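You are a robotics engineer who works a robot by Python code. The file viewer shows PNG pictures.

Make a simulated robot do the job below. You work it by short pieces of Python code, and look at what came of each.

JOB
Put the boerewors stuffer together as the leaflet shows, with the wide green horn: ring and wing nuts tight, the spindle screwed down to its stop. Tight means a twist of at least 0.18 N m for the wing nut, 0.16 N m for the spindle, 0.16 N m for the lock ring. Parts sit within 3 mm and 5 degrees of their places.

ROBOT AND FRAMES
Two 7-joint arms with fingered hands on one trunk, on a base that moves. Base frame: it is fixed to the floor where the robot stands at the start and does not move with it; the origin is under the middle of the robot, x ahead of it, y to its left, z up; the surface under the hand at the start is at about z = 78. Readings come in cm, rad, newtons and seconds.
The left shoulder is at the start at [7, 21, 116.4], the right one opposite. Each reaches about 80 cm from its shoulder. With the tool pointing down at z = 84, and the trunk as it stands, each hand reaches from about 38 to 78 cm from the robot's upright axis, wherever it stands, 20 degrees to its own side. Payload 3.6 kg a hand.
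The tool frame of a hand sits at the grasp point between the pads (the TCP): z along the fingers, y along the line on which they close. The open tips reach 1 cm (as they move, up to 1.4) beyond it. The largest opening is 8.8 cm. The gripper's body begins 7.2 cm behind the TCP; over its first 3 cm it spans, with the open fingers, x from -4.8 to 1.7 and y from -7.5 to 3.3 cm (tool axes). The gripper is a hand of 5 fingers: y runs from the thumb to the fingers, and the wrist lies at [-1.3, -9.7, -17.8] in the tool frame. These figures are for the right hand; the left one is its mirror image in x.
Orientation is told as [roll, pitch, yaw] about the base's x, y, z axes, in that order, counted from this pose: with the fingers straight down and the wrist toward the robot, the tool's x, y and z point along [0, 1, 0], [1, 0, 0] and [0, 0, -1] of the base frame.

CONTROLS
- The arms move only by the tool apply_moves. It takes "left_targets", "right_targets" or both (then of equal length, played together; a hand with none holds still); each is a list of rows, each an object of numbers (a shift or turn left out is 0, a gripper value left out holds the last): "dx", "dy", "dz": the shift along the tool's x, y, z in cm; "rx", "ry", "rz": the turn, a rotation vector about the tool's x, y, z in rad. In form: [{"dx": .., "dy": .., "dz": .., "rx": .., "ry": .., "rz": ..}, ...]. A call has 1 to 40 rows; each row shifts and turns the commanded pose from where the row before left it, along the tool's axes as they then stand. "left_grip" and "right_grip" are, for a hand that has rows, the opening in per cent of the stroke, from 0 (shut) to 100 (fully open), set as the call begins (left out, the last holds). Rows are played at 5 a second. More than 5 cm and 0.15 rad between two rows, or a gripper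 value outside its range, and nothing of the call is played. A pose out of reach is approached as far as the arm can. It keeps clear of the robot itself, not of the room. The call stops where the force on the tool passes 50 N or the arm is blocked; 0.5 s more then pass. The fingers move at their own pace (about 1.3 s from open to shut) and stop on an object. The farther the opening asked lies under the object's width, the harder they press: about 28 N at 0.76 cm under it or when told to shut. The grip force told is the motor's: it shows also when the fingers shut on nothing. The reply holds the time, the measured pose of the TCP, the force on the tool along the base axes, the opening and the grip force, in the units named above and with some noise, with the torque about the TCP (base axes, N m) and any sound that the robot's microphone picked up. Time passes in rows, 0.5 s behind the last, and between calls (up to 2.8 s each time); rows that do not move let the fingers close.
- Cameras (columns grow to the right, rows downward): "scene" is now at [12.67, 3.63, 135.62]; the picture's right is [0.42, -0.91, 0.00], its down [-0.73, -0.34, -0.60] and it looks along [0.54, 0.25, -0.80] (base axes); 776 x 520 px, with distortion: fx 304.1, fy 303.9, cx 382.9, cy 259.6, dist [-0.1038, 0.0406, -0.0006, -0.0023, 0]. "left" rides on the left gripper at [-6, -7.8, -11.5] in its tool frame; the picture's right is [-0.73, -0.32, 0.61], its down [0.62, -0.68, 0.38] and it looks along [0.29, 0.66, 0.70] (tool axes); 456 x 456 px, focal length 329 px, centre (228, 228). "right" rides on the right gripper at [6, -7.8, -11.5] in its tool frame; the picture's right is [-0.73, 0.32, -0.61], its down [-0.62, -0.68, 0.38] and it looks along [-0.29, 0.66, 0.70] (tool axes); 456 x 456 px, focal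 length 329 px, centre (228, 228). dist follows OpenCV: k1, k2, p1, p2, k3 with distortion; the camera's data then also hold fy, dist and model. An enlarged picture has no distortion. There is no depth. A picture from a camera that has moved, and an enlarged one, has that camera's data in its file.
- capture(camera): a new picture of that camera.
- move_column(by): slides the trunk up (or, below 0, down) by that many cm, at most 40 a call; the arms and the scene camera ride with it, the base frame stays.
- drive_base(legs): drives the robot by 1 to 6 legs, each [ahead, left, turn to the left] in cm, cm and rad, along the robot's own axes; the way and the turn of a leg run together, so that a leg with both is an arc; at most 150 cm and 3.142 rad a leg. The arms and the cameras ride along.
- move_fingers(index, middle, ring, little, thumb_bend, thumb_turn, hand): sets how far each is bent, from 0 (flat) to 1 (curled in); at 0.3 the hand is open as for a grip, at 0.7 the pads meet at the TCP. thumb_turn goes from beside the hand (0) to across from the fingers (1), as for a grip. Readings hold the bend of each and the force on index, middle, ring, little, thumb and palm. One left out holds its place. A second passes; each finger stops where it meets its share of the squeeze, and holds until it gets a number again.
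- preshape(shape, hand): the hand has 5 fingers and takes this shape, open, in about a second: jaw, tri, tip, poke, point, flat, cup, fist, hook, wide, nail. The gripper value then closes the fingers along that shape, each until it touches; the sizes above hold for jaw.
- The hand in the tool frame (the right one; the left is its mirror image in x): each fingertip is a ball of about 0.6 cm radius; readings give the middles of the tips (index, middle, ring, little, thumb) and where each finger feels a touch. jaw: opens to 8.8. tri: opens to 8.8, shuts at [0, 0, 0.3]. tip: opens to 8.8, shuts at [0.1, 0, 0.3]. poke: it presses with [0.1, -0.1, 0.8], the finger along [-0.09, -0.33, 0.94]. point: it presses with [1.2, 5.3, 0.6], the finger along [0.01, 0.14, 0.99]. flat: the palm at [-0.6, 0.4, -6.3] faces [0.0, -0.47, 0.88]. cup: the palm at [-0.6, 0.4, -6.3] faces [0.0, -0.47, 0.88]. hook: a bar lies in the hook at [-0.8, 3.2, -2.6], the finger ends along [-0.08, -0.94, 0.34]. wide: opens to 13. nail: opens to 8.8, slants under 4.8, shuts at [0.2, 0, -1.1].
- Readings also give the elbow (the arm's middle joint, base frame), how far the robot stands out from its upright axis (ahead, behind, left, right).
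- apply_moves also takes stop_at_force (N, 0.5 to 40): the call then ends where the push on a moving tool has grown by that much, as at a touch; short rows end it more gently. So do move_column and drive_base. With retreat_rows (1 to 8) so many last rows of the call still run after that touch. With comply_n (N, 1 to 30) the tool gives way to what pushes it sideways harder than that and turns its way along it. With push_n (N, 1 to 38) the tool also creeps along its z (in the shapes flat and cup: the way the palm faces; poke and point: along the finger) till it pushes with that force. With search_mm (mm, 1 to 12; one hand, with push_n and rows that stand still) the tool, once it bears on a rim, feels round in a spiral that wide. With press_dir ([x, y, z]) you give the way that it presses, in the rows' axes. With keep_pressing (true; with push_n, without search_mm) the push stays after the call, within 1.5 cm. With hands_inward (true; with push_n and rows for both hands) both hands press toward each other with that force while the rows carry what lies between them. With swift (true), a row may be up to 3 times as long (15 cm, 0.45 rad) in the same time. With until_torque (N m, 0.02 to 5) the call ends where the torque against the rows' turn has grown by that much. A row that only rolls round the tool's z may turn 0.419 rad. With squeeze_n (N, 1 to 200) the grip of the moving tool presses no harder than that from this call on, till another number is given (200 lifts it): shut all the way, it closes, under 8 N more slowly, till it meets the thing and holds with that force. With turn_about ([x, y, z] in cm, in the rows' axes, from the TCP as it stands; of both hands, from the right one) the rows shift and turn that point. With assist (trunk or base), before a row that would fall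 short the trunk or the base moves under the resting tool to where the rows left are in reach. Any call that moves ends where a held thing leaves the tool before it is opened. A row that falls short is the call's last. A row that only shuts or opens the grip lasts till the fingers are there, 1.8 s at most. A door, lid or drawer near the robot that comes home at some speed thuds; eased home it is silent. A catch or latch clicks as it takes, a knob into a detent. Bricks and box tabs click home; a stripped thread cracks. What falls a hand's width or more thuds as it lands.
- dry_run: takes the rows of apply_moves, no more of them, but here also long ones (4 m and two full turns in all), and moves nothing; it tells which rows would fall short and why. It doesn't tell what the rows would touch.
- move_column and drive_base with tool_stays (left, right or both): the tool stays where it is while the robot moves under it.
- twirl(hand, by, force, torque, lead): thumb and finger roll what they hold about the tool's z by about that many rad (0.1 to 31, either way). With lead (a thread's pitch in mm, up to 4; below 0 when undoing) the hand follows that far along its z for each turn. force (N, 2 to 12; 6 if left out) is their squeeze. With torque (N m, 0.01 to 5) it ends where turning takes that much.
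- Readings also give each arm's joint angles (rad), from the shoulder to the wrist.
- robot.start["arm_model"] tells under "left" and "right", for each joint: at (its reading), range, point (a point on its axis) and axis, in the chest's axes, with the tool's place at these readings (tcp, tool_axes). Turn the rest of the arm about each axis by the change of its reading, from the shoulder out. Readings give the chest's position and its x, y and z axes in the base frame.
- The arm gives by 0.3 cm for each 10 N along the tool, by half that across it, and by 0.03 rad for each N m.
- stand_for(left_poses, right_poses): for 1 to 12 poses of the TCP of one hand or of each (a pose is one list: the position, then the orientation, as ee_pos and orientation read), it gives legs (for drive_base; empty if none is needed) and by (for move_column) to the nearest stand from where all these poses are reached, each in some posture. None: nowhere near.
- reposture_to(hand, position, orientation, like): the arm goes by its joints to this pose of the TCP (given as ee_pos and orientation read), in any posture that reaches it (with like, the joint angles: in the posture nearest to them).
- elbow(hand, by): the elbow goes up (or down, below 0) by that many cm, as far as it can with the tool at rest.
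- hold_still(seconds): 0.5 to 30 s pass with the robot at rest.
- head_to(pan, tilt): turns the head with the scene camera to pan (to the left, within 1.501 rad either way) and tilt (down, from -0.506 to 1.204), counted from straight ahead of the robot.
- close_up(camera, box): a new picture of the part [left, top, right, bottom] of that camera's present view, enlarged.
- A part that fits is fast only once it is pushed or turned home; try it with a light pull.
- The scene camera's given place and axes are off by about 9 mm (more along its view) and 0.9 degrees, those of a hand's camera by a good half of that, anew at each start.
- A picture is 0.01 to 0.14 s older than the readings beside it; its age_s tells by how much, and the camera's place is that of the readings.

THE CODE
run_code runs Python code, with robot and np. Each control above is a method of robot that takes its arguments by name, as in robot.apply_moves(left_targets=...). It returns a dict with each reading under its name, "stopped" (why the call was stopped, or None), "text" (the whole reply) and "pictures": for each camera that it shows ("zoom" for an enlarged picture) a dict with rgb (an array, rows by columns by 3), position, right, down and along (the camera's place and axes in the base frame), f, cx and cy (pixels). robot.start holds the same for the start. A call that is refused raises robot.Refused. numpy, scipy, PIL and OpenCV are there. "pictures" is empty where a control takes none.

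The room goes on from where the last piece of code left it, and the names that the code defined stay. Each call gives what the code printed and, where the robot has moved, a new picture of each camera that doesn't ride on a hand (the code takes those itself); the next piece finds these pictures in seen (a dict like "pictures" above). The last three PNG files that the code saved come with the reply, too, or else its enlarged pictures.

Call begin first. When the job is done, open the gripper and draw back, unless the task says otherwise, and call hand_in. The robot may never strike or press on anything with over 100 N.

Request:
begin()

```text
The code runs in /workdir/runs/start0.
clock: 0.0
left_ee_pos: [41.87, 38.96, 122.19]
left_orientation: [0.001, 0.002, 0.0]
left_force: [-0.1, -0.5, 0.5]
left_wrist_torque: [0.0, 0.0, 0.01]
left_grip_width: 8.79
left_grasp_force: 0.1
left_shape: jaw
left_bend: [0.3, 0.3, 0.3, 0.3, 0.3, 0.97]
left_finger forces: [0.0, 0.0, 0.1, 0.0, 0.0, 0.0]
left_fingertips: [[-0.47, 4.93, 0.17], [0.93, 5.0, 0.28], [2.25, 5.02, -0.02], [3.63, 4.79, -1.54], [0.01, -5.03, 0.06]]
left_joint angles: [0.302, 2.004, 0.19, 1.911, 1.906, -1.274, 0.405]
left_elbow: [5.92, 48.71, 129.75]
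right_ee_pos: [47.43, -0.61, 113.89]
right_orientation: [-0.001, 0.001, 0.0]
right_force: [0.0, 0.3, 0.2]
right_wrist_torque: [0.01, 0.0, 0.01]
right_grip_width: 8.73
right_grasp_force: 0.0
right_shape: jaw
right_bend: [0.3, 0.3, 0.3, 0.3, 0.3, 0.97]
right_finger forces: [0.0, 0.0, 0.0, 0.0, 0.0, 0.0]
right_fingertips: [[0.52, 4.89, 0.2], [-0.82, 5.01, 0.37], [-2.27, 5.05, 0.02], [-3.67, 4.86, -1.67], [0.0, -4.99, 0.09]]
right_joint angles: [2.192, 0.408, -1.738, 1.922, -1.656, 1.412, -1.618]
right_elbow: [30.88, -30.66, 133.12]
trunk travel left (down, up): [-70.0, 24.0]
robot x, y, heading: [0.15, -0.25, -0.003]
stands out: [53.8, 26.7, 56.2, 36.4]
chest position: [0.14, 0.18, 116.51]
chest axes: [[1.0, 0.0, -0.0021], [0.0, 1.0, -0.0013], [0.0021, 0.0013, 1.0]]
head pan, tilt: [0.438, 0.929]
at 0 s; pictures: scene
```

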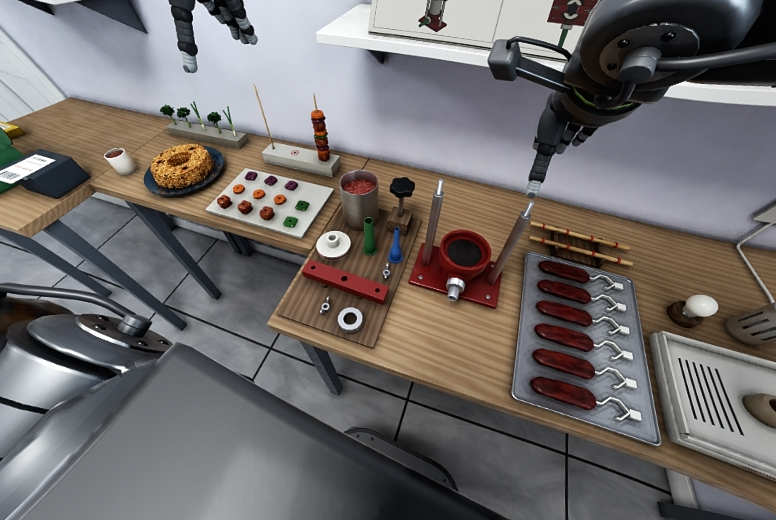

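```python
import numpy as np, cv2
from PIL import Image
print(robot.start.keys())
p=robot.start['pictures']['scene']
print({k:v for k,v in p.items() if k!='rgb'})
print(robot.start['arm_model'])
r=robot.close_up(camera='scene', box=[270,150,550,360])
print(r['text'])
Image.fromarray(r['pictures']['zoom']['rgb']).save('z1.png')
print({k:v for k,v in r['pictures']['zoom'].items() if k!='rgb'})
```

```text
dict_keys(['stopped', 'text', 'clock', 'left_ee_pos', 'left_orientation', 'left_force', 'left_wrist_torque', 'left_grip_width', 'left_grasp_force', 'left_shape', 'left_bend', 'left_finger forces', 'left_fingertips', 'left_joint angles', 'left_elbow', 'right_ee_pos', 'right_orientation', 'right_force', 'right_wrist_torque', 'right_grip_width', 'right_grasp_force', 'right_shape', 'right_bend', 'right_finger forces', 'right_fingertips', 'right_joint angles', 'right_elbow', 'trunk travel left (down, up)', 'robot x, y, heading', 'stands out', 'chest position', 'chest axes', 'head pan, tilt', 'pictures', 'arm_model'])
{'position': array([ 12.67,   3.63, 135.62]), 'right': array([ 4.235e-01, -9.059e-01,  3.000e-04]), 'down': array([-0.7263, -0.3397, -0.5975]), 'along': array([ 0.5414,  0.2529, -0.8019]), 'f': 304.1, 'cx': 382.9, 'cy': 259.6, 'fy': 303.9, 'dist': array([-0.1038,  0.0406, -0.0006, -0.0023,  0.    ]), 'model': 'radial', 'age_s': 0.1}
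{'left': {'at': [0.30177, 2.00311, 0.18989, 1.91061, 1.90607, -1.27409, 0.40527], 'range': [[-1.15192, 2.96706], [-0.40143, 2.56563], [-2.56563, 2.56563], [0.03491, 2.51327], [-2.86234, 2.86234], [-1.41372, 1.41372], [-3.00197, 3.00197]], 'point': [[6.76, 14.09, 0.05], [6.76, 20.88, 0.05], [5.61, 29.23, 3.74], [5.49, 48.49, 13.69], [14.18, 47.38, 18.0], [31.54, 39.9, 23.89], [34.87, 39.91, 19.51]], 'axis': [[0.0, -1.0, -0.0013], [0.9542, -0.0004, 0.2992], [0.1254, -0.9075, -0.4009], [0.447, 0.4124, -0.7938], [-0.8769, 0.3777, -0.2975], [-0.3143, -0.9186, -0.2397], [-0.6043, -0.0011, 0.7968]], 'slides': [False, False, False, False, False, False, False], 'tcp': [41.29, 38.67, 6.14], 'tool_axes': [[0.0002, 1.0, 0.0016], [1.0, -0.0002, 0.0031], [0.0031, 0.0016, -1.0]]}, 'right': {'at': [2.19144, 0.40806, -1.73922, 1.92248, -1.65562, 1.41127, -1.61827], 'range': [[-1.15192, 2.96706], [-0.40143, 2.56563], [-2.56563, 2.56563], [0.03491, 2.51327], [-2.86234, 2.86234], [-1.41372, 1.41372], [-3.00197, 3.00197]], 'point': [[6.76, -14.38, 0.01], [6.76, -21.18, 0.0], [13.62, -24.83, 4.92], [30.84, -30.74, 16.68], [34.54, -21.73, 17.34], [37.18, -2.19, 15.42], [40.5, -2.19, 11.04]], 'axis': [[0.0, -1.0, -0.0013], [0.5833, 0.001, -0.8123], [0.7456, -0.3976, 0.5349], [-0.521, 0.1527, 0.8398], [0.1333, 0.9863, -0.0967], [-0.7959, 0.0484, -0.6035], [0.6043, 0.0013, -0.7968]], 'slides': [False, False, False, False, False, False, False], 'tcp': [46.92, -0.9, -2.33], 'tool_axes': [[-0.0001, 1.0, 0.0016], [1.0, 0.0001, 0.0031], [0.0031, 0.0016, -1.0]]}}
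2.37 times; it has an f, cx and cy of its own
{'position': array([ 12.67,   3.63, 135.62]), 'right': array([ 4.235e-01, -9.059e-01,  3.000e-04]), 'down': array([-0.7263, -0.3397, -0.5975]), 'along': array([ 0.5414,  0.2529, -0.8019]), 'f': 720.2, 'cx': 317.6, 'cy': 270.9, 'age_s': 0.1}
at 0 s; pictures: z1.png
```

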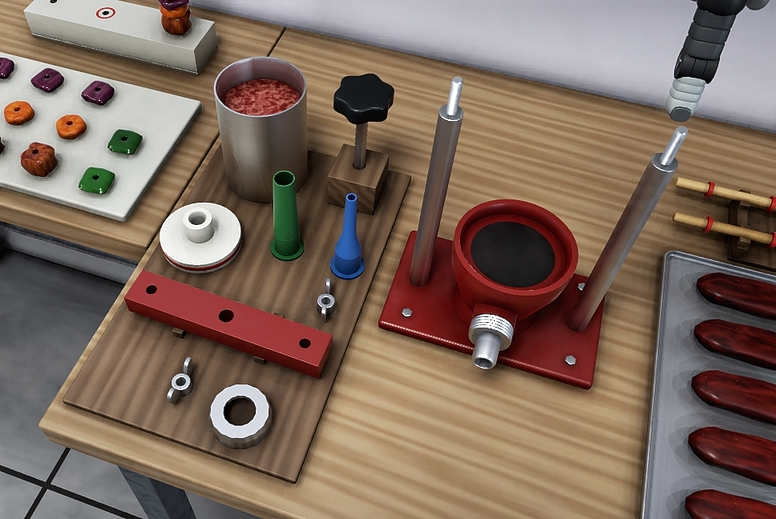

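```python
r=robot.head_to(pan=0.15, tilt=0.3)
print(r['text'])
```

```text
clock: 1.4
left_ee_pos: [41.87, 38.91, 122.2]
left_orientation: [0.001, 0.002, 0.0]
left_force: [0.6, -0.3, 0.6]
left_wrist_torque: [0.03, -0.03, -0.03]
left_grip_width: 8.79
left_grasp_force: 0.1
left_shape: jaw
left_bend: [0.3, 0.3, 0.3, 0.3, 0.3, 0.97]
left_finger forces: [0.1, 0.0, 0.1, 0.1, 0.0, 0.0]
left_fingertips: [[-0.47, 4.93, 0.17], [0.93, 5.0, 0.28], [2.25, 5.02, -0.02], [3.63, 4.79, -1.54], [0.01, -5.03, 0.06]]
left_joint angles: [0.3, 2.004, 0.192, 1.911, 1.908, -1.274, 0.407]
left_elbow: [5.93, 48.65, 129.99]
right_ee_pos: [47.44, -0.58, 113.87]
right_orientation: [-0.001, 0.001, 0.0]
right_force: [0.0, -0.5, 0.4]
right_wrist_torque: [-0.02, 0.03, -0.04]
right_grip_width: 8.73
right_grasp_force: 0.0
right_shape: jaw
right_bend: [0.3, 0.3, 0.3, 0.3, 0.3, 0.97]
right_finger forces: [0.1, 0.0, 0.0, 0.0, 0.0, 0.1]
right_fingertips: [[0.52, 4.89, 0.2], [-0.82, 5.01, 0.37], [-2.27, 5.05, 0.02], [-3.67, 4.86, -1.67], [0.0, -4.99, 0.09]]
right_joint angles: [2.19, 0.407, -1.74, 1.92, -1.655, 1.412, -1.62]
right_elbow: [31.1, -30.41, 133.17]
trunk travel left (down, up): [-70.0, 24.0]
robot x, y, heading: [0.15, -0.25, -0.003]
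stands out: [53.8, 26.7, 56.2, 36.4]
chest position: [0.14, 0.18, 116.51]
chest axes: [[1.0, 0.0, -0.0021], [0.0, 1.0, -0.0013], [0.0021, 0.0013, 1.0]]
head pan, tilt: [0.15, 0.302]
at 1 s; pictures: scene
```

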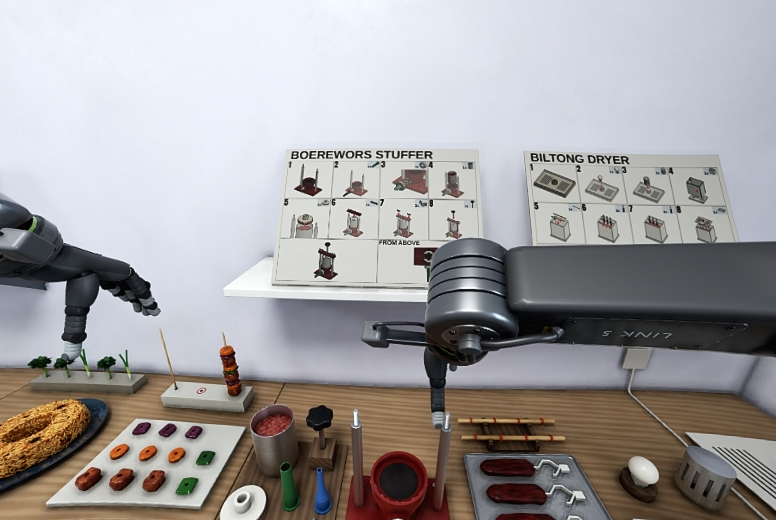

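```python
def zoom(cam, box, name):
    r=robot.close_up(camera=cam, box=list(box))
    p=r['pictures']['zoom']
    Image.fromarray(p['rgb']).save(name)
    return p
zoom('scene',[275,145,385,240],'z1.png')
zoom('scene',[375,145,485,240],'z2.png')
zoom('scene',[270,200,480,295],'z3.png')
```

```text
at 1 s; pictures: z1.png, z2.png, z3.png
```

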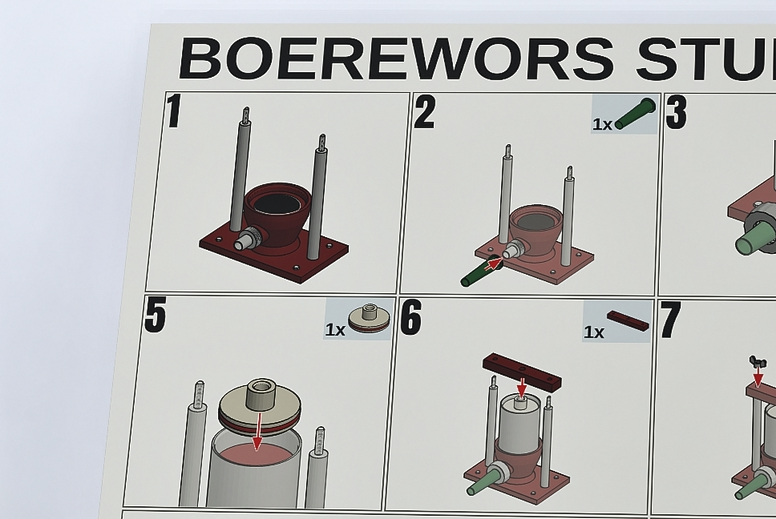

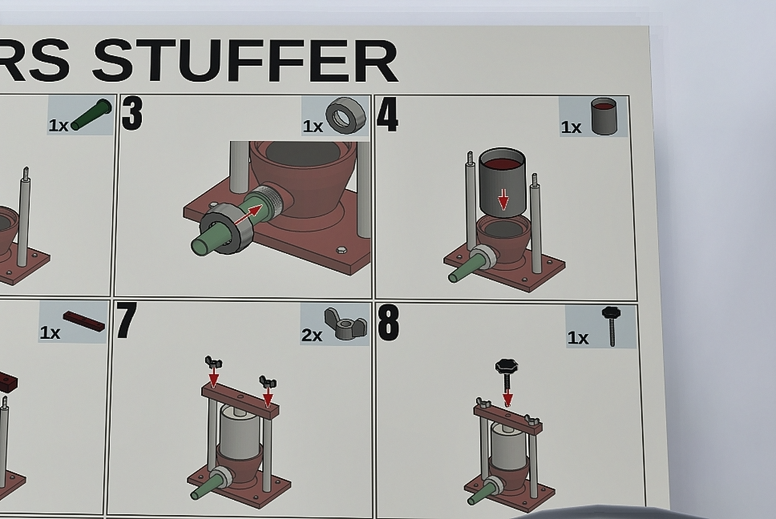

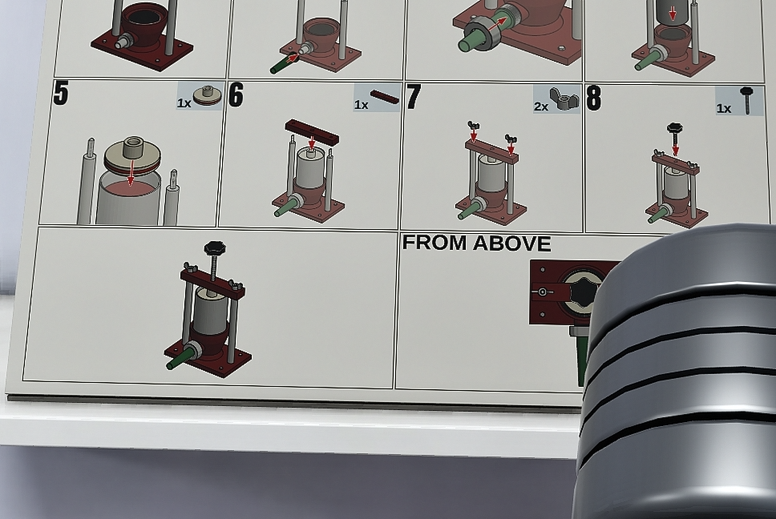

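```python
zoom('scene',[335,160,385,200],'z1.png')
zoom('scene',[378,160,432,200],'z2.png')
zoom('scene',[300,238,355,285],'z3.png')
```

```text
at 1 s; pictures: z1.png, z2.png, z3.png
```

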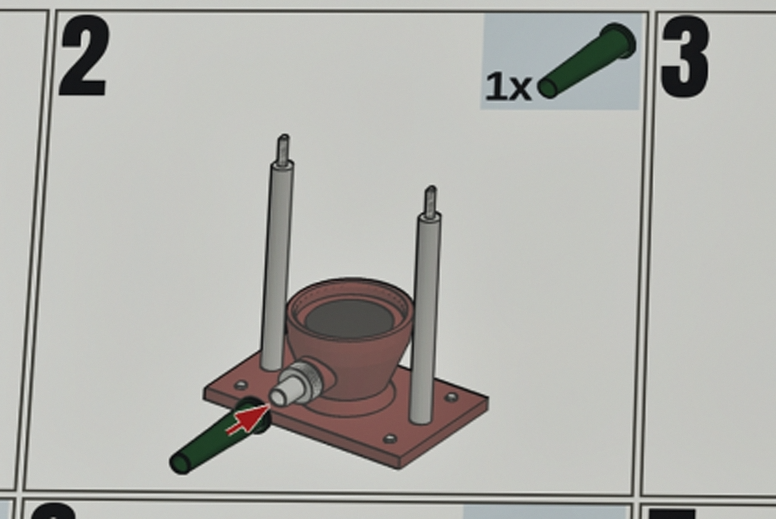

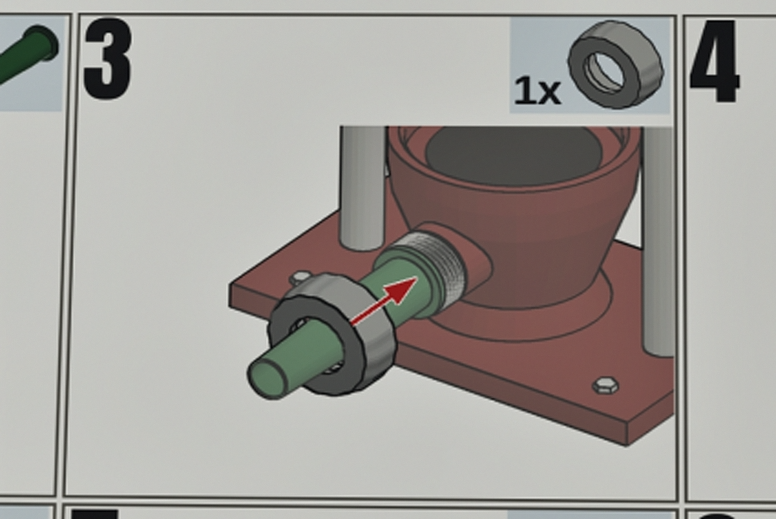

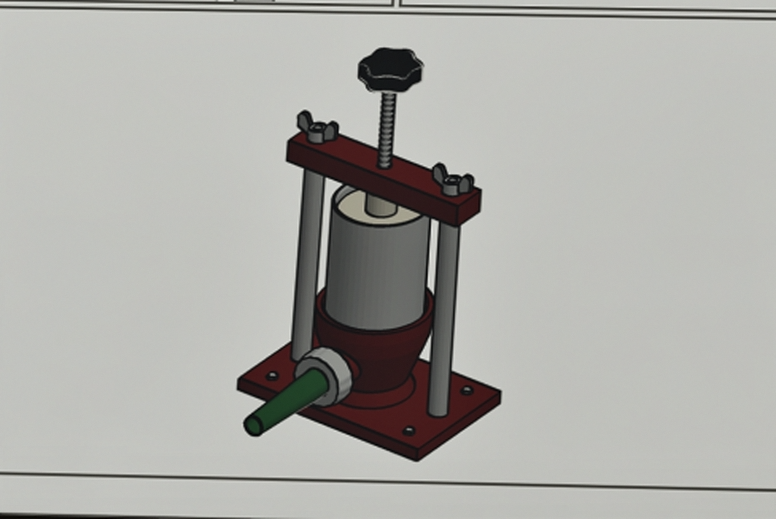

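```python
from scipy.spatial.transform import Rotation as Rot
import pickle, json
R0=np.array([[0,1,0],[1,0,0],[0,0,-1.]]).T
def o2R(o): return Rot.from_euler('xyz',o).as_matrix()@R0
def R2o(R): return Rot.from_matrix(R@R0.T).as_euler('xyz')
def ray(p,u,v):
    if 'dist' in p and p['dist'] is not None:
        K=np.array([[p['f'],0,p['cx']],[0,p.get('fy',p['f']),p['cy']],[0,0,1]])
        x,y=cv2.undistortPointsIter(np.array([[[u,v]]],float),K,np.array(p['dist'],float),None,None,(3,50,1e-9))[0,0]
    else:
        x,y=(u-p['cx'])/p['f'],(v-p['cy'])/p['f']
    d=x*np.array(p['right'])+y*np.array(p['down'])+np.array(p['along'])
    return np.array(p['position'],float), d/np.linalg.norm(d)
def atz(p,u,v,z):
    o,d=ray(p,u,v); return o+d*(z-o[2])/d[2]
def proj(p,X):
    X=np.atleast_2d(X)-np.array(p['position'])
    c=np.stack([X@np.array(p['right']),X@np.array(p['down']),X@np.array(p['along'])],1)
    if 'dist' in p and p['dist'] is not None:
        K=np.array([[p['f'],0,p['cx']],[0,p.get('fy',p['f']),p['cy']],[0,0,1]])
        return cv2.projectPoints(c,np.zeros(3),np.zeros(3),K,np.array(p['dist'],float))[0][:,0]
    return np.stack([p['cx']+p['f']*c[:,0]/c[:,2],p['cy']+p['f']*c[:,1]/c[:,2]],1)
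def tri(obs):
    A=np.zeros((3,3));b=np.zeros(3)
    rs=[ray(*o) for o in obs]
    for o,d in rs:
        M=np.eye(3)-np.outer(d,d);A+=M;b+=M@o
    X=np.linalg.solve(A,b)
    return X,[np.linalg.norm(np.cross(X-o,d)) for o,d in rs]
np.set_printoptions(precision=2,suppress=True,linewidth=160)
r=robot.head_to(pan=0.35, tilt=0.95)
last=r
S1=zoom('scene',[270,150,430,270],'z1.png')
S2=zoom('scene',[250,230,410,350],'z2.png')
S3=zoom('scene',[360,160,540,310],'z3.png')
for s in (S1,S2,S3): print({k:v for k,v in s.items() if k!='rgb'})
```

```text
{'position': array([ 12.8 ,   2.93, 135.45]), 'right': array([ 0.34, -0.94,  0.  ]), 'down': array([-0.76, -0.28, -0.58]), 'along': array([ 0.54,  0.2 , -0.81]), 'f': 1285.9, 'cx': 530.5, 'cy': 474.9, 'age_s': 0.108}
{'position': array([ 12.8 ,   2.93, 135.45]), 'right': array([ 0.34, -0.94,  0.  ]), 'down': array([-0.76, -0.28, -0.58]), 'along': array([ 0.54,  0.2 , -0.81]), 'f': 1285.0, 'cx': 617.5, 'cy': 127.0, 'age_s': 0.108}
{'position': array([ 12.8 ,   2.93, 135.45]), 'right': array([ 0.34, -0.94,  0.  ]), 'down': array([-0.76, -0.28, -0.58]), 'along': array([ 0.54,  0.2 , -0.81]), 'f': 1015.1, 'cx': 153.4, 'cy': 345.3, 'age_s': 0.108}
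at 3 s; pictures: scene, z1.png, z2.png, z3.png
```

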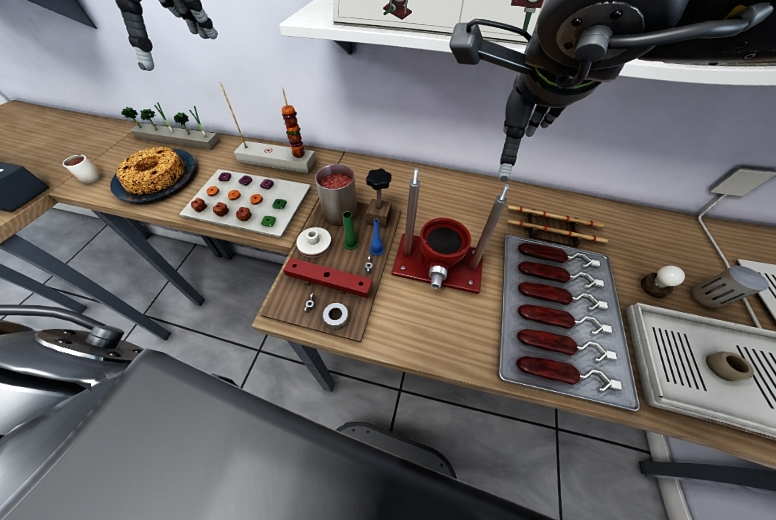

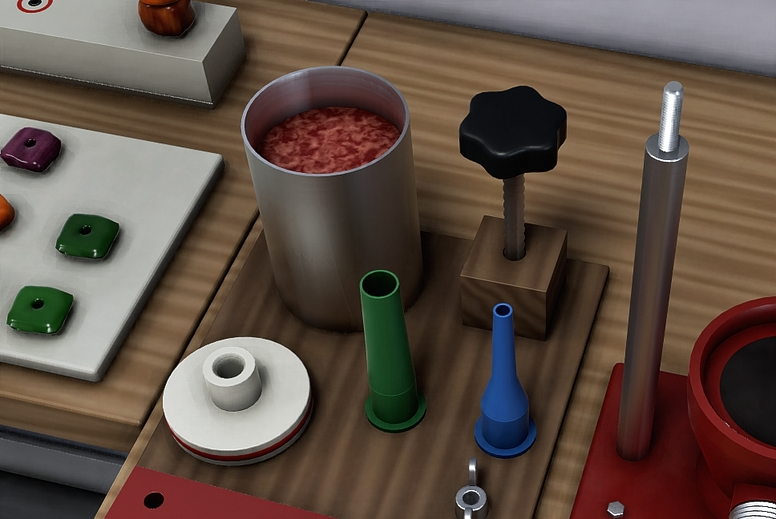

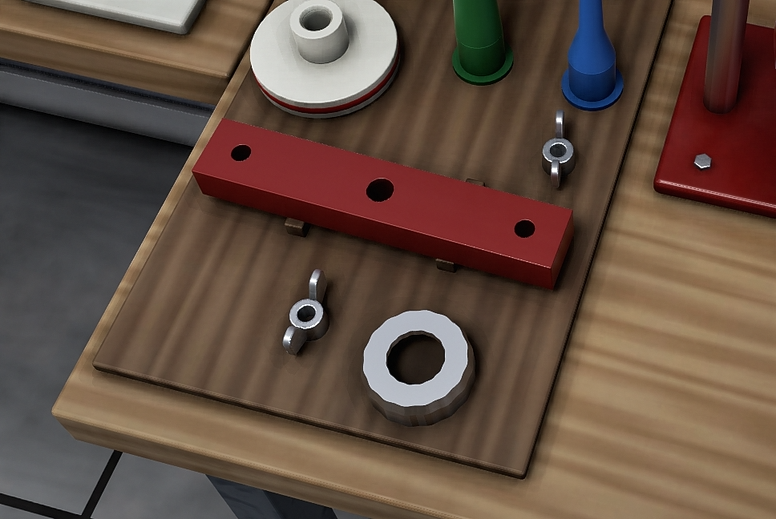

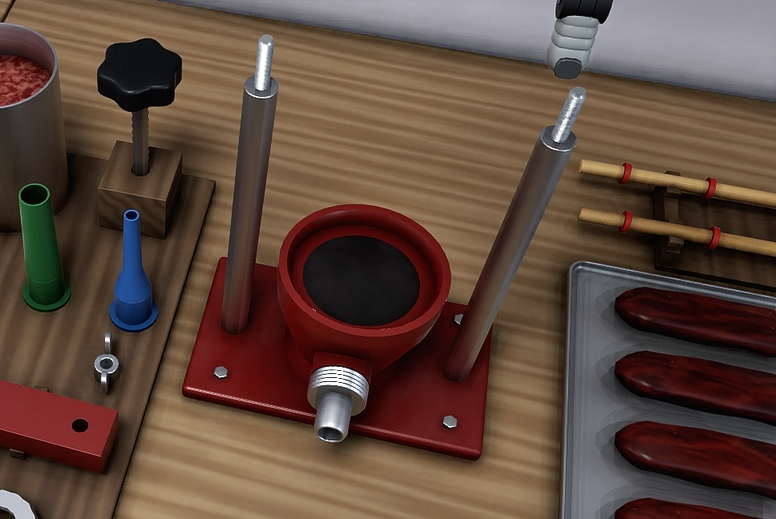

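```python
def pr(name,X): print(name,np.round(X,2))
pr('board FL',atz(S2,94,368,78.5));pr('board FR',atz(S2,524,477,78.5));pr('board BR',atz(S1,608,266,78.5))
pr('table corner',atz(S2,52,412,78))
pr('ring',atz(S2,416,357,80.3));pr('nutA',atz(S2,307,314,79.5));pr('nutB',atz(S2,558,150,79.5))
pr('bar holes',np.array([atz(S2,241,152,81),atz(S2,380,189,81),atz(S2,525,228,81)]))
pr('piston',atz(S1,238,393,80));pr('green base',atz(S1,395,410,78.8));pr('blue base',atz(S1,505,437,78.8))
pr('barrel base front',atz(S1,340,331,78.5))
pr('plate FL',atz(S3,184,390,79));pr('plate FR',atz(S3,481,452,79));pr('post L',atz(S3,234,325,79));pr('postR',atz(S3,458,371,79))
for z in (96,98,100,102,104): print(z,atz(S3,266,39,z),atz(S3,577,92,z))
for z in (84,85,86,87,88,89): print(z,atz(S1,380,283,z),atz(S3,365,265,z))
for c in ('left','right'):
    r=robot.capture(camera=c); p=r['pictures'][c]; Image.fromarray(p['rgb']).save(c+'.png'); print({k:v for k,v in p.items() if k!='rgb'})
```

```text
board FL [28.88 35.57 78.5 ]
board FR [31.03 14.14 78.5 ]
board BR [67.32 17.86 78.5 ]
table corner [26.39 36.45 78.  ]
ring [34.04 20.74 80.3 ]
nutA [34.58 26.92 79.5 ]
nutB [47.72 19.08 79.5 ]
bar holes [[41.06 33.86 81.  ]
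 [41.49 26.17 81.  ]
 [41.9  18.45 81.  ]]
piston [49.5  33.67 80.  ]
green base [52.24 25.49 78.8 ]
blue base [52.6  19.03 78.8 ]
barrel base front [56.78 31.05 78.5 ]
plate FL [47.83 13.61 79.  ]
plate FR [49.91 -5.63 79.  ]
post L [54.09 12.12 79.  ]
postR [55.61 -3.14 79.  ]
96 [62.99 14.06 96.  ] [64.6  -4.25 96.  ]
98 [60.44 13.5  98.  ] [61.98 -3.88 98.  ]
100 [ 57.9   12.93 100.  ] [ 59.35  -3.52 100.  ]
102 [ 55.35  12.37 102.  ] [ 56.72  -3.16 102.  ]
104 [ 52.81  11.8  104.  ] [ 54.1   -2.79 104.  ]
84 [56.49 27.77 84.  ] [58.12  4.69 84.  ]
85 [55.64 27.29 85.  ] [57.24  4.65 85.  ]
86 [54.8  26.81 86.  ] [56.35  4.62 86.  ]
87 [53.95 26.32 87.  ] [55.47  4.59 87.  ]
88 [53.1  25.84 88.  ] [54.59  4.55 88.  ]
89 [52.25 25.36 89.  ] [53.71  4.52 89.  ]
{'position': array([ 34.01,  32.96, 133.76]), 'right': array([-0.32, -0.73, -0.61]), 'down': array([-0.68,  0.62, -0.38]), 'along': array([ 0.66,  0.29, -0.7 ]), 'f': 329.3, 'cx': 228.0, 'cy': 228.0, 'age_s': 0.099}
{'position': array([ 39.53,   5.32, 125.29]), 'right': array([ 0.32, -0.72,  0.61]), 'down': array([-0.68, -0.62, -0.38]), 'along': array([ 0.66, -0.29, -0.7 ]), 'f': 329.3, 'cx': 228.0, 'cy': 228.0, 'age_s': 0.112}
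at 3 s; pictures: left.png, right.png
```

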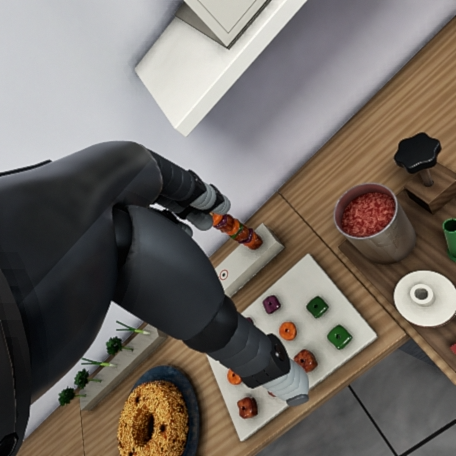

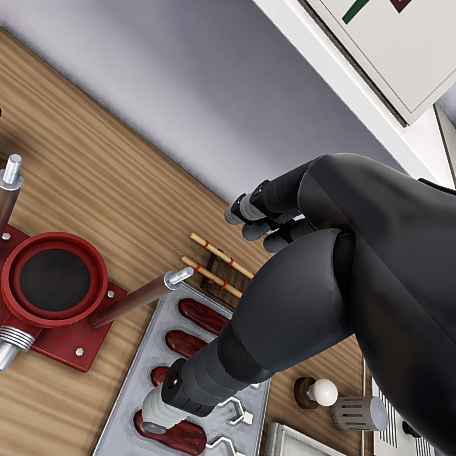

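```python
import time
print([m for m in dir(robot) if not m.startswith('_')])
AM=robot.start['arm_model']
def fk(hand,q,chest_p=np.zeros(3),chest_R=np.eye(3),full=False):
    m=AM[hand]; T=np.eye(4); pts=[]; axs=[]
    for i in range(7):
        a=np.array(m['axis'][i]);a=a/np.linalg.norm(a);p=np.array(m['point'][i])
        pts.append(T[:3,:3]@p+T[:3,3]); axs.append(T[:3,:3]@a)
        R=Rot.from_rotvec(a*(q[i]-m['at'][i])).as_matrix()
        Ti=np.eye(4);Ti[:3,:3]=R;Ti[:3,3]=p-R@p
        T=T@Ti
    P=T[:3,:3]@np.array(m['tcp'])+T[:3,3]
    R=T[:3,:3]@np.array(m['tool_axes']).T
    P=chest_R@P+chest_p;R=chest_R@R
    if full: return P,R,np.array(pts)@chest_R.T+chest_p,np.array(axs)@chest_R.T
    return P,R
for h in ('left','right'):
    P,R,pts,axs=fk(h,last[h+'_joint angles'],np.array(last['chest position']),np.array(last['chest axes']).T,True)
    print(P,last[h+'_ee_pos'],R2o(R)); print(pts)
    print('in tool',(pts-P)@R); print(axs@R)
print(robot.dry_run(left_targets=[{'dz':20}])['text'])
print(robot.stand_for(left_poses=[[34,20.7,80,0,0,0],[55,4.5,115,0,0,0]]))
```

```text
['Refused', 'start']
[ 41.44  38.78 122.53] [41.78, 38.79, 122.18] [-0. -0. -0.]
[[  6.9   14.27 116.53]
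 [  6.9   21.06 116.52]
 [  5.76  29.41 120.21]
 [  5.67  48.67 130.16]
 [ 14.37  47.56 134.45]
 [ 31.74  40.06 140.3 ]
 [ 35.05  40.06 135.91]]
in tool [[-24.51 -34.53   6.02]
 [-17.72 -34.53   6.02]
 [ -9.38 -35.67   2.32]
 [  9.87 -35.77  -7.65]
 [  8.75 -27.07 -11.94]
 [  1.26  -9.7  -17.78]
 [  1.26  -6.38 -13.39]]
[[-1.    0.    0.  ]
 [-0.    0.96 -0.3 ]
 [-0.91  0.12  0.4 ]
 [ 0.41  0.45  0.79]
 [ 0.38 -0.88  0.29]
 [-0.92 -0.32  0.24]
 [ 0.   -0.6  -0.8 ]]
[ 47.04  -0.73 113.99] [47.44, -0.59, 113.87] [-0.  0.  0.]
[[  6.9  -14.2  116.52]
 [  6.9  -21.   116.52]
 [ 13.78 -24.63 121.43]
 [ 31.05 -30.51 133.13]
 [ 34.75 -21.5  133.76]
 [ 37.38  -1.96 131.79]
 [ 40.68  -1.97 127.39]]
in tool [[-13.44 -40.16  -2.45]
 [-20.24 -40.17  -2.44]
 [-23.89 -33.3   -7.34]
 [-29.8  -16.05 -19.06]
 [-20.8  -12.34 -19.71]
 [ -1.26  -9.69 -17.78]
 [ -1.27  -6.38 -13.39]]
[[-1.   -0.    0.  ]
 [ 0.    0.58  0.81]
 [-0.4   0.75 -0.53]
 [ 0.15 -0.52 -0.84]
 [ 0.99  0.13  0.1 ]
 [ 0.05 -0.8   0.6 ]
 [-0.    0.6   0.8 ]]
every row is in reach
left fingertips at the last pose, as now bent (base frame): [[46.6, 38.4, 102.2], [46.7, 39.8, 102.1], [46.7, 41.2, 102.4], [46.5, 42.5, 104.0], [36.7, 38.9, 102.3]]
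{'stopped': None, 'text': 'legs: []\nby: 0.0', 'legs': [], 'by': 0.0, 'pictures': {}}
at 3 s; pictures: scene
```

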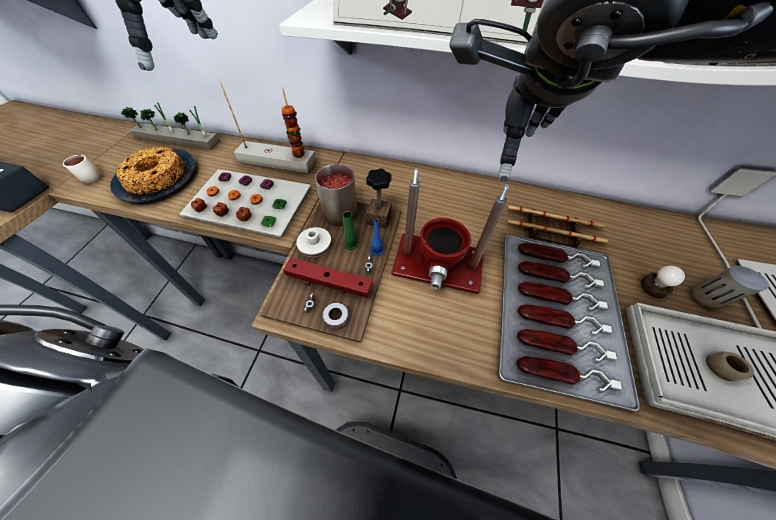

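```python
pL=robot.capture(camera='left')['pictures']['left']; pR=robot.capture(camera='right')['pictures']['right']; pS=robot.capture(camera='scene')['pictures']['scene']
print('shelf corner',tri([(pS,282,35),(pL,185,136)]))
print('knob',tri([(pS,379,177),(pL,418,151)]))
print('piston hub',tri([(pS,312,234),(pL,422,293)]))
print('postL top',tri([(S3,266,39),(pR,15,159)]));print('postR top',tri([(S3,577,92),(pR,190,272)]))
print('spout',tri([(S3,330,434),(pR,1,364)]))
LOG=[]
def upd(r):
    global last
    if 'left_ee_pos' in r: last=r
    return r
def pose(h,r=None):
    r=r or last
    return np.array(r[h+'_ee_pos'],float), o2R(r[h+'_orientation'])
def rows_between(P0,R0_,P1,R1,step=3.0,rstep=0.1,n=None):
    rv=Rot.from_matrix(R0_.T@R1).as_rotvec()
    if n is None: n=max(1,int(np.ceil(max(np.linalg.norm(P1-P0)/step,np.linalg.norm(rv)/rstep))))
    rows=[];Rk=R0_
    for i in range(n):
        d=Rk.T@(P1-P0)/n
        rows.append(dict(dx=d[0],dy=d[1],dz=d[2],rx=rv[0]/n,ry=rv[1]/n,rz=rv[2]/n))
        Rk=Rk@Rot.from_rotvec(rv/n).as_matrix()
    return [{k:float(v) for k,v in r.items()} for r in rows]
def st(h,r=None):
    r=r or last
    s=f"{h}: P={np.array(r[h+'_ee_pos'])} o={r[h+'_orientation']} F={r[h+'_force']} T={r[h+'_wrist_torque']} w={r[h+'_grip_width']} gf={r[h+'_grasp_force']} ff={r[h+'_finger forces']} q={np.array(r[h+'_joint angles'])} elbow={r[h+'_elbow']} t={r['clock']} stopped={r['stopped']}"
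    known=('clock','left_','right_','trunk travel','robot x','stands out','chest ','head pan')
    ex=[l for l in r['text'].split('\n') if not l.startswith(known) and l.strip()]
    extra=[k for k in r if (k.startswith(h+'_') and k not in robot.start)]
    print(s, ex if ex else '', {k:r[k] for k in extra} if extra else '')
def play(h,rows,grip=None,**kw):
    r=None
    for i in range(0,len(rows),40):
        a={h+'_targets':rows[i:i+40]}
        if grip is not None and i==0: a[h+'_grip']=grip
        r=upd(robot.apply_moves(**a,**kw))
        if r['stopped']: break
    return r
def dry(h,P1,R1):
    P0,Rc=pose(h)
    return robot.dry_run(**{h+'_targets':rows_between(P0,Rc,np.array(P1,float),R1,5,0.15)[:40]})['text']
def goto(h,P1,R1=None,step=3.0,rstep=0.1,check=True,grip=None,quiet=False,**kw):
    P0,Rc=pose(h); P1=np.array(P1,float)
    if R1 is None: R1=Rc
    if check:
        t=dry(h,P1,R1)
        if not t.startswith('every row'):
            print('DRY:',t); raise RuntimeError('not in reach')
    r=play(h,rows_between(P0,Rc,P1,R1,step,rstep),grip,**kw)
    if not quiet: st(h)
    return r
def cap(c,name=None):
    p=robot.capture(camera=c)['pictures'][c]
    if name: Image.fromarray(p['rgb']).save(name)
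    return p
st('left');st('right')
```

```text
shelf corner (array([ 62.78,  39.62, 117.44]), [np.float64(0.22366917268084974), np.float64(0.22366917268084618)])
knob (array([60.39, 21.32, 93.7 ]), [np.float64(0.0953737188691949), np.float64(0.09537371886919585)])
piston hub (array([48.21, 32.36, 84.47]), [np.float64(0.22662968988271365), np.float64(0.22662968988272736)])
postL top (array([ 51.22,  11.45, 105.25]), [np.float64(0.003974659212938004), np.float64(0.003974659212940282)])
postR top (array([ 53.08,  -2.37, 104.57]), [np.float64(0.33235668248262057), np.float64(0.33235668248260714)])
spout (array([44.36,  3.69, 84.66]), [np.float64(0.06765096024661982), np.float64(0.06765096024662204)])
left: P=[ 41.78  38.79 122.18] o=[0.001, 0.002, 0.0] F=[0.2, 0.6, -0.5] T=[0.0, 0.0, 0.0] w=8.79 gf=0.1 ff=[0.0, 0.1, 0.0, 0.0, 0.0, 0.0] q=[ 0.3   2.    0.19  1.91  1.91 -1.27  0.41] elbow=[5.93, 48.65, 129.99] t=2.9 stopped=None  
right: P=[ 47.44  -0.59 113.87] o=[-0.001, 0.001, 0.0] F=[-0.2, 0.0, 0.1] T=[0.01, 0.03, 0.0] w=8.73 gf=0.1 ff=[0.0, 0.1, 0.1, 0.0, 0.0, 0.1] q=[ 2.19  0.41 -1.74  1.92 -1.66  1.41 -1.62] elbow=[31.1, -30.41, 133.17] t=2.9 stopped=None
at 3 s; pictures: none, as the robot has not moved
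```

```python
CAMC={'left':np.array([-6,-7.8,-11.5]),'right':np.array([6,-7.8,-11.5])}
LOOK={'left':np.array([-0.01,0.61,0.875]),'right':np.array([0.01,0.61,0.875])}
def lookpose(h,T,o,d):
    R=o2R(o); v=LOOK[h]/np.linalg.norm(LOOK[h])
    return np.array(T)-R@(CAMC[h]+d*v),R
for h,T,os_ in [('left',(46,24,80),[(0,0.3,0),(0,0.1,-0.7),(0,0,-1.2),(0.3,0.3,-0.3),(-0.3,0,-0.2),(0,-0.2,0.3)]),('right',(50,8,82),[(0,0.3,0),(0,0.1,0.7),(0,0,1.2),(-0.3,0.3,0.3),(0.3,0,0.2),(0,-0.2,0)])]:
    for o in os_:
        P,R=lookpose(h,T,o,42)
        print(h,o,P,dry(h,P,R)[:200].split('\n')[0])
```

```text
left (0, 0.3, 0) [ 37.29  30.39 106.72] every row is in reach
left (0, 0.1, -0.7) [ 39.53  37.81 104.46] every row is in reach
left (0, 0, -1.2) [ 46.08  41.43 102.95] every row is in reach
left (0.3, 0.3, -0.3) [ 37.72  25.85 107.55] every row is in reach
left (-0.3, 0, -0.2) [ 32.67  39.86 100.04] every row is in reach
left (0, -0.2, 0.3) [24.57 24.06 99.27] left hand would fall short: row 3, 4, 5, 6, 7 (row 3: joint 4 at its end (1 is at the shoulder); short by 0.5 cm and 0.0 rad; the last pose is in reach with the trunk moved by -30.0 cm; with assist th
right (0, 0.3, 0) [ 41.29   1.61 108.72] every row is in reach
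right (0, 0.1, 0.7) [ 43.53  -5.81 106.46] every row is in reach
right (0, 0, 1.2) [ 50.08  -9.43 104.95] right hand would fall short: row 8, 9 (row 8: joint 7 at its end (1 is at the shoulder); short by 0.7 cm and 0.07 rad; another posture of the arm reaches the last pose; with assist the robot looks for
right (-0.3, 0.3, 0.3) [ 41.72   6.15 109.55] every row is in reach
right (0.3, 0, 0.2) [ 36.67  -7.86 102.04] right hand would fall short: row 4 (row 4: joint 4 at its end (1 is at the shoulder); short by 2.7 cm and 0.052 rad; the last pose is in reach with the trunk moved by -10.0 cm; with assist the robot l
right (0, -0.2, 0) [ 29.55   1.61 101.27] right hand would fall short: row 5 (row 5: joint 4 at its end (1 is at the shoulder); short by 2.3 cm and 0.017 rad; the last pose is in reach with the trunk moved by -10.0 cm; with assist the robot l
at 3 s; pictures: scene
```

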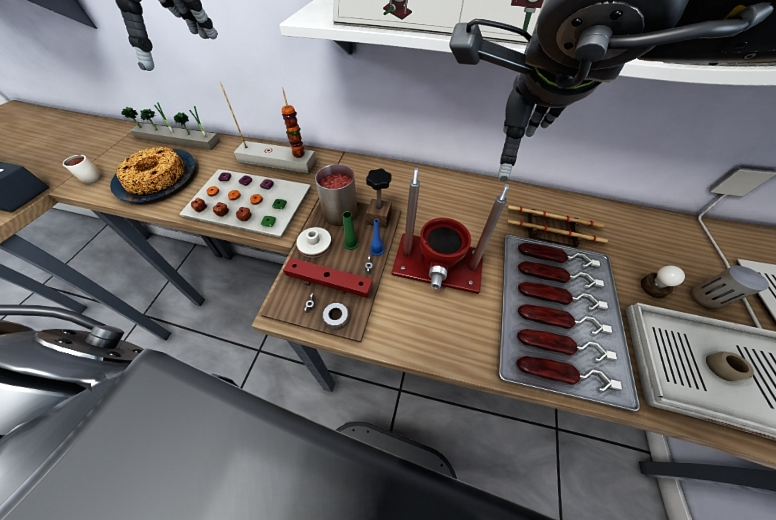

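```python
VIEWS=[]
def hires(c,n=3):
    base=cap(c); W=456; s=W//n
    big=np.zeros((W*n,W*n,3),np.uint8)
    for j in range(n):
        for i in range(n):
            z=robot.close_up(camera=c,box=[i*s,j*s,(i+1)*s,(j+1)*s])['pictures']['zoom']
            if i==0 and j==0: z0=z
            big[j*W:(j+1)*W,i*W:(i+1)*W]=z['rgb']
            zl=z
    p=dict(z0);p['rgb']=big;p['cam']=c;p['base']=base
    p['chk']=(zl['cx']+(n-1)*W-z0['cx'],zl['cy']+(n-1)*W-z0['cy'])
    p['pose']=pose(c)
    return p
P,R=lookpose('left',(46,24,80),(0,0.3,0),42)
goto('left',P,R)
t=time.time();v=hires('left');print(time.time()-t,v['f'],v['cx'],v['cy'],v['chk'],v['position'],v['base']['position']);VIEWS.append(v)
Image.fromarray(v['rgb']).save('v.png')
```

```text
left: P=[ 37.15  30.59 106.86] o=[-0.006, 0.295, -0.002] F=[0.1, 0.0, 0.1] T=[-0.02, 0.02, 0.0] w=8.79 gf=0.1 ff=[0.0, 0.1, 0.0, 0.1, 0.0, 0.1] q=[ 0.07  2.13  0.06  2.29  1.84 -1.04  0.74] elbow=[8.67, 46.82, 132.97] t=5.3 stopped=None ["left joints allow a turn about the tool's z of: [1.571, -1.047]"] 
7.2416229248046875 987.9 684.0 684.0 (0.0, 0.0) [ 33.08  24.62 120.24] [ 33.08  24.62 120.24]
at 5 s; pictures: scene, v.png
```

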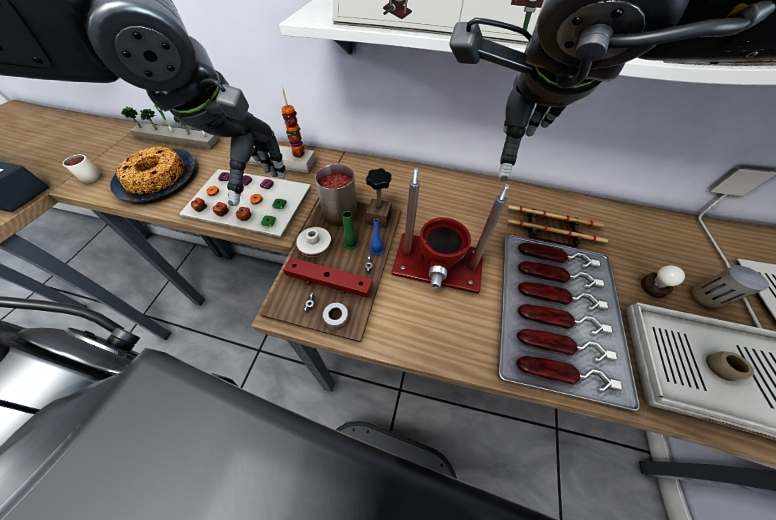

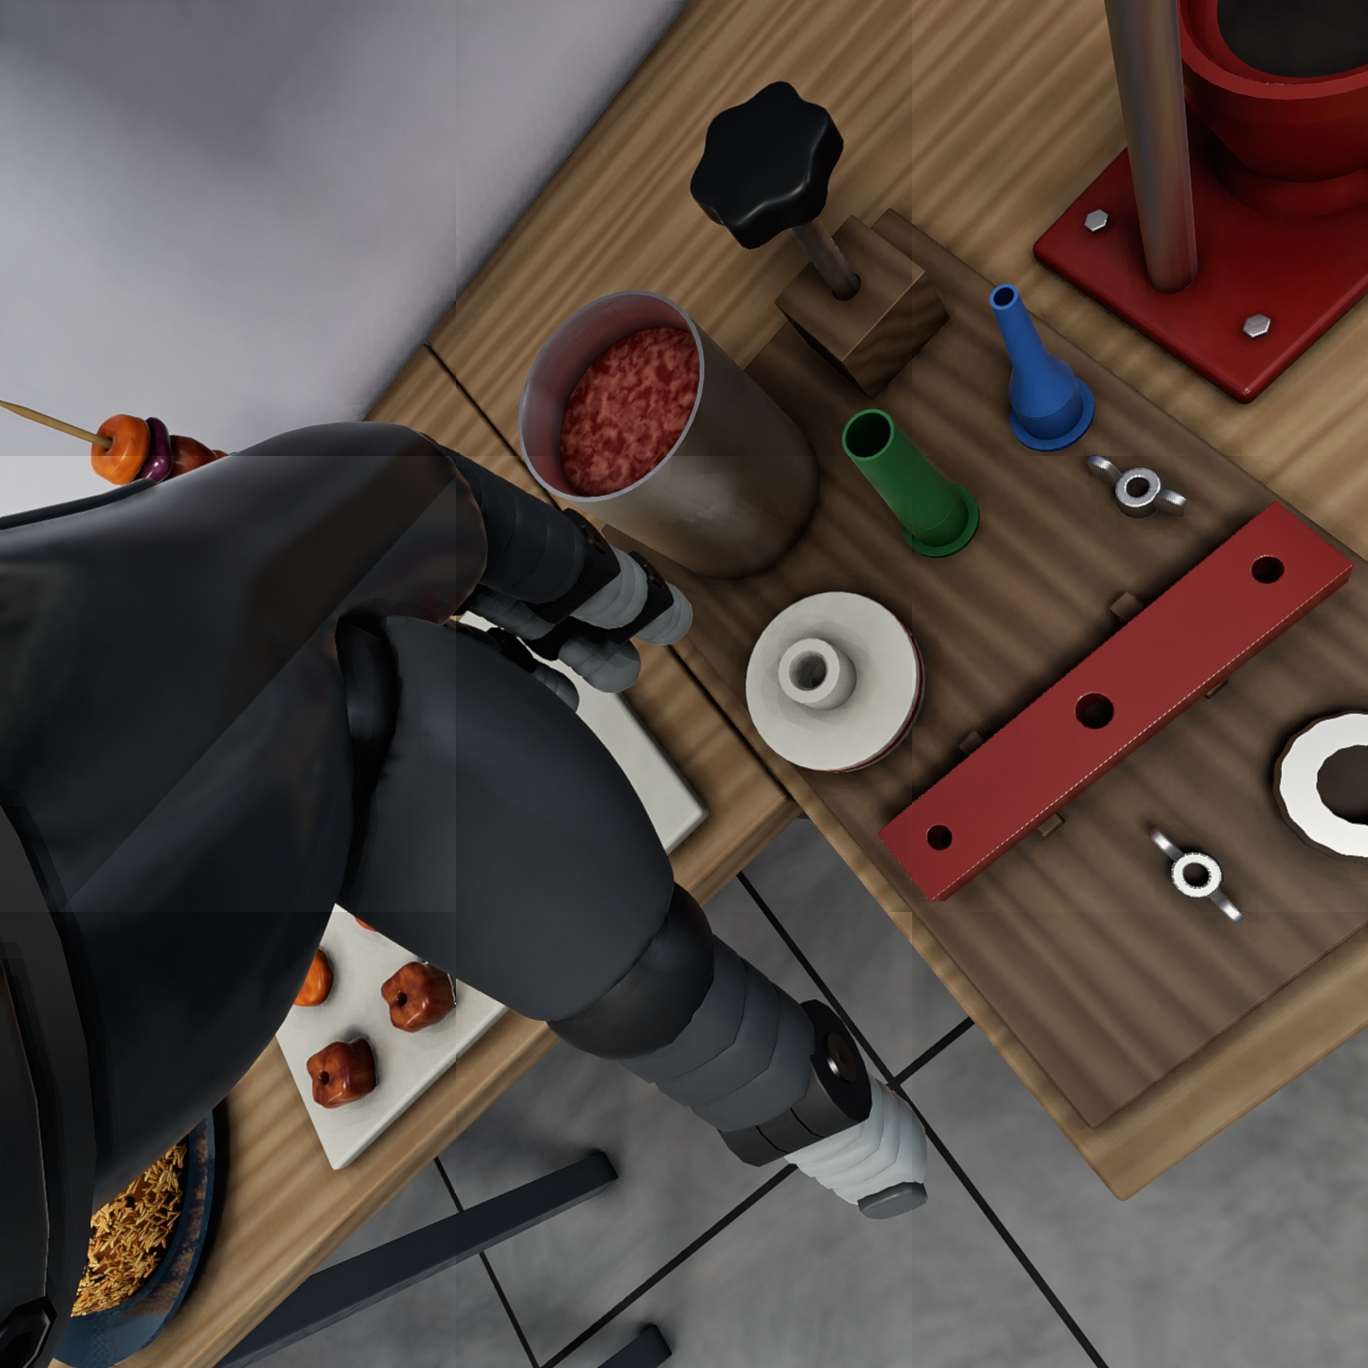

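```python
for o,d in [((0,0.1,-0.7),43),((0,0,-1.1),45),((0.3,0.3,-0.3),42),((-0.3,0.05,-0.2),45),((-0.15,0.45,-0.6),42)]:
    P,R=lookpose('left',(47,20,80),o,d)
    try:
        goto('left',P,R); v=hires('left');VIEWS.append(v)
    except RuntimeError as e: print(e)
def sheet(vs,name,w=456,cols=3):
    ims=[cv2.resize(v['rgb'],(w,w),interpolation=cv2.INTER_AREA) for v in vs]
    while len(ims)%cols: ims.append(np.zeros_like(ims[0]))
    Image.fromarray(np.vstack([np.hstack(ims[i:i+cols]) for i in range(0,len(ims),cols)])).save(name)
sheet(VIEWS,'v.png')
```

```text
left: P=[ 40.18  34.04 105.49] o=[-0.003, 0.106, -0.7] F=[0.0, 0.5, -0.6] T=[0.01, 0.04, 0.0] w=8.79 gf=0.1 ff=[0.0, 0.0, 0.0, 0.1, 0.0, 0.1] q=[ 0.34  1.76 -0.18  2.11  1.92 -1.09 -0.23] elbow=[8.12, 51.16, 122.57] t=8.2 stopped=None ["left joints allow a turn about the tool's z of: [1.222, -2.094]"] 
left: P=[ 44.72  38.93 105.34] o=[0.002, 0.0, -1.099] F=[-0.4, 0.5, 1.1] T=[0.03, 0.0, 0.0] w=8.79 gf=0.0 ff=[0.0, 0.0, 0.0, 0.1, 0.0, 0.0] q=[-0.28  1.81  0.29  1.7   2.34 -1.17 -1.03] elbow=[11.97, 50.26, 123.6] t=10.0 stopped=None ["left joints allow a turn about the tool's z of: [0.524, -2.793]"] 
left: P=[ 38.55  21.79 107.39] o=[0.304, 0.301, -0.299] F=[-0.6, 0.3, -0.4] T=[-0.01, 0.04, -0.01] w=8.79 gf=0.0 ff=[0.1, 0.0, 0.0, 0.1, 0.0, 0.1] q=[-0.24  2.52  0.45  2.36  1.8  -0.92  0.77] elbow=[15.61, 37.94, 141.07] t=12.3 stopped=None ["left joints allow a turn about the tool's z of: [1.571, -0.524]"] 
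left: P=[ 33.27  36.76 103.52] o=[-0.308, 0.048, -0.197] F=[-0.2, 0.0, -0.3] T=[0.0, 0.02, -0.04] w=8.79 gf=0.1 ff=[0.1, 0.0, 0.0, 0.0, 0.0, 0.1] q=[ 0.91  2.11 -1.    2.27  2.14 -0.76 -0.03] elbow=[-2.9, 48.56, 126.13] t=14.3 stopped=None ["left joints allow a turn about the tool's z of: [1.222, -2.443]"] 
left: P=[ 48.28  30.89 106.42] o=[-0.143, 0.457, -0.601] F=[-0.6, -0.4, 0.2] T=[-0.02, -0.02, 0.01] w=8.79 gf=0.1 ff=[0.0, 0.0, 0.1, 0.1, 0.1, 0.1] q=[-0.61  2.33  0.47  1.62  2.34 -1.13 -0.21] elbow=[21.74, 42.53, 132.98] t=16.8 stopped=None ["left joints allow a turn about the tool's z of: [0.524, -1.222]"]
at 17 s; pictures: scene, v.png
```

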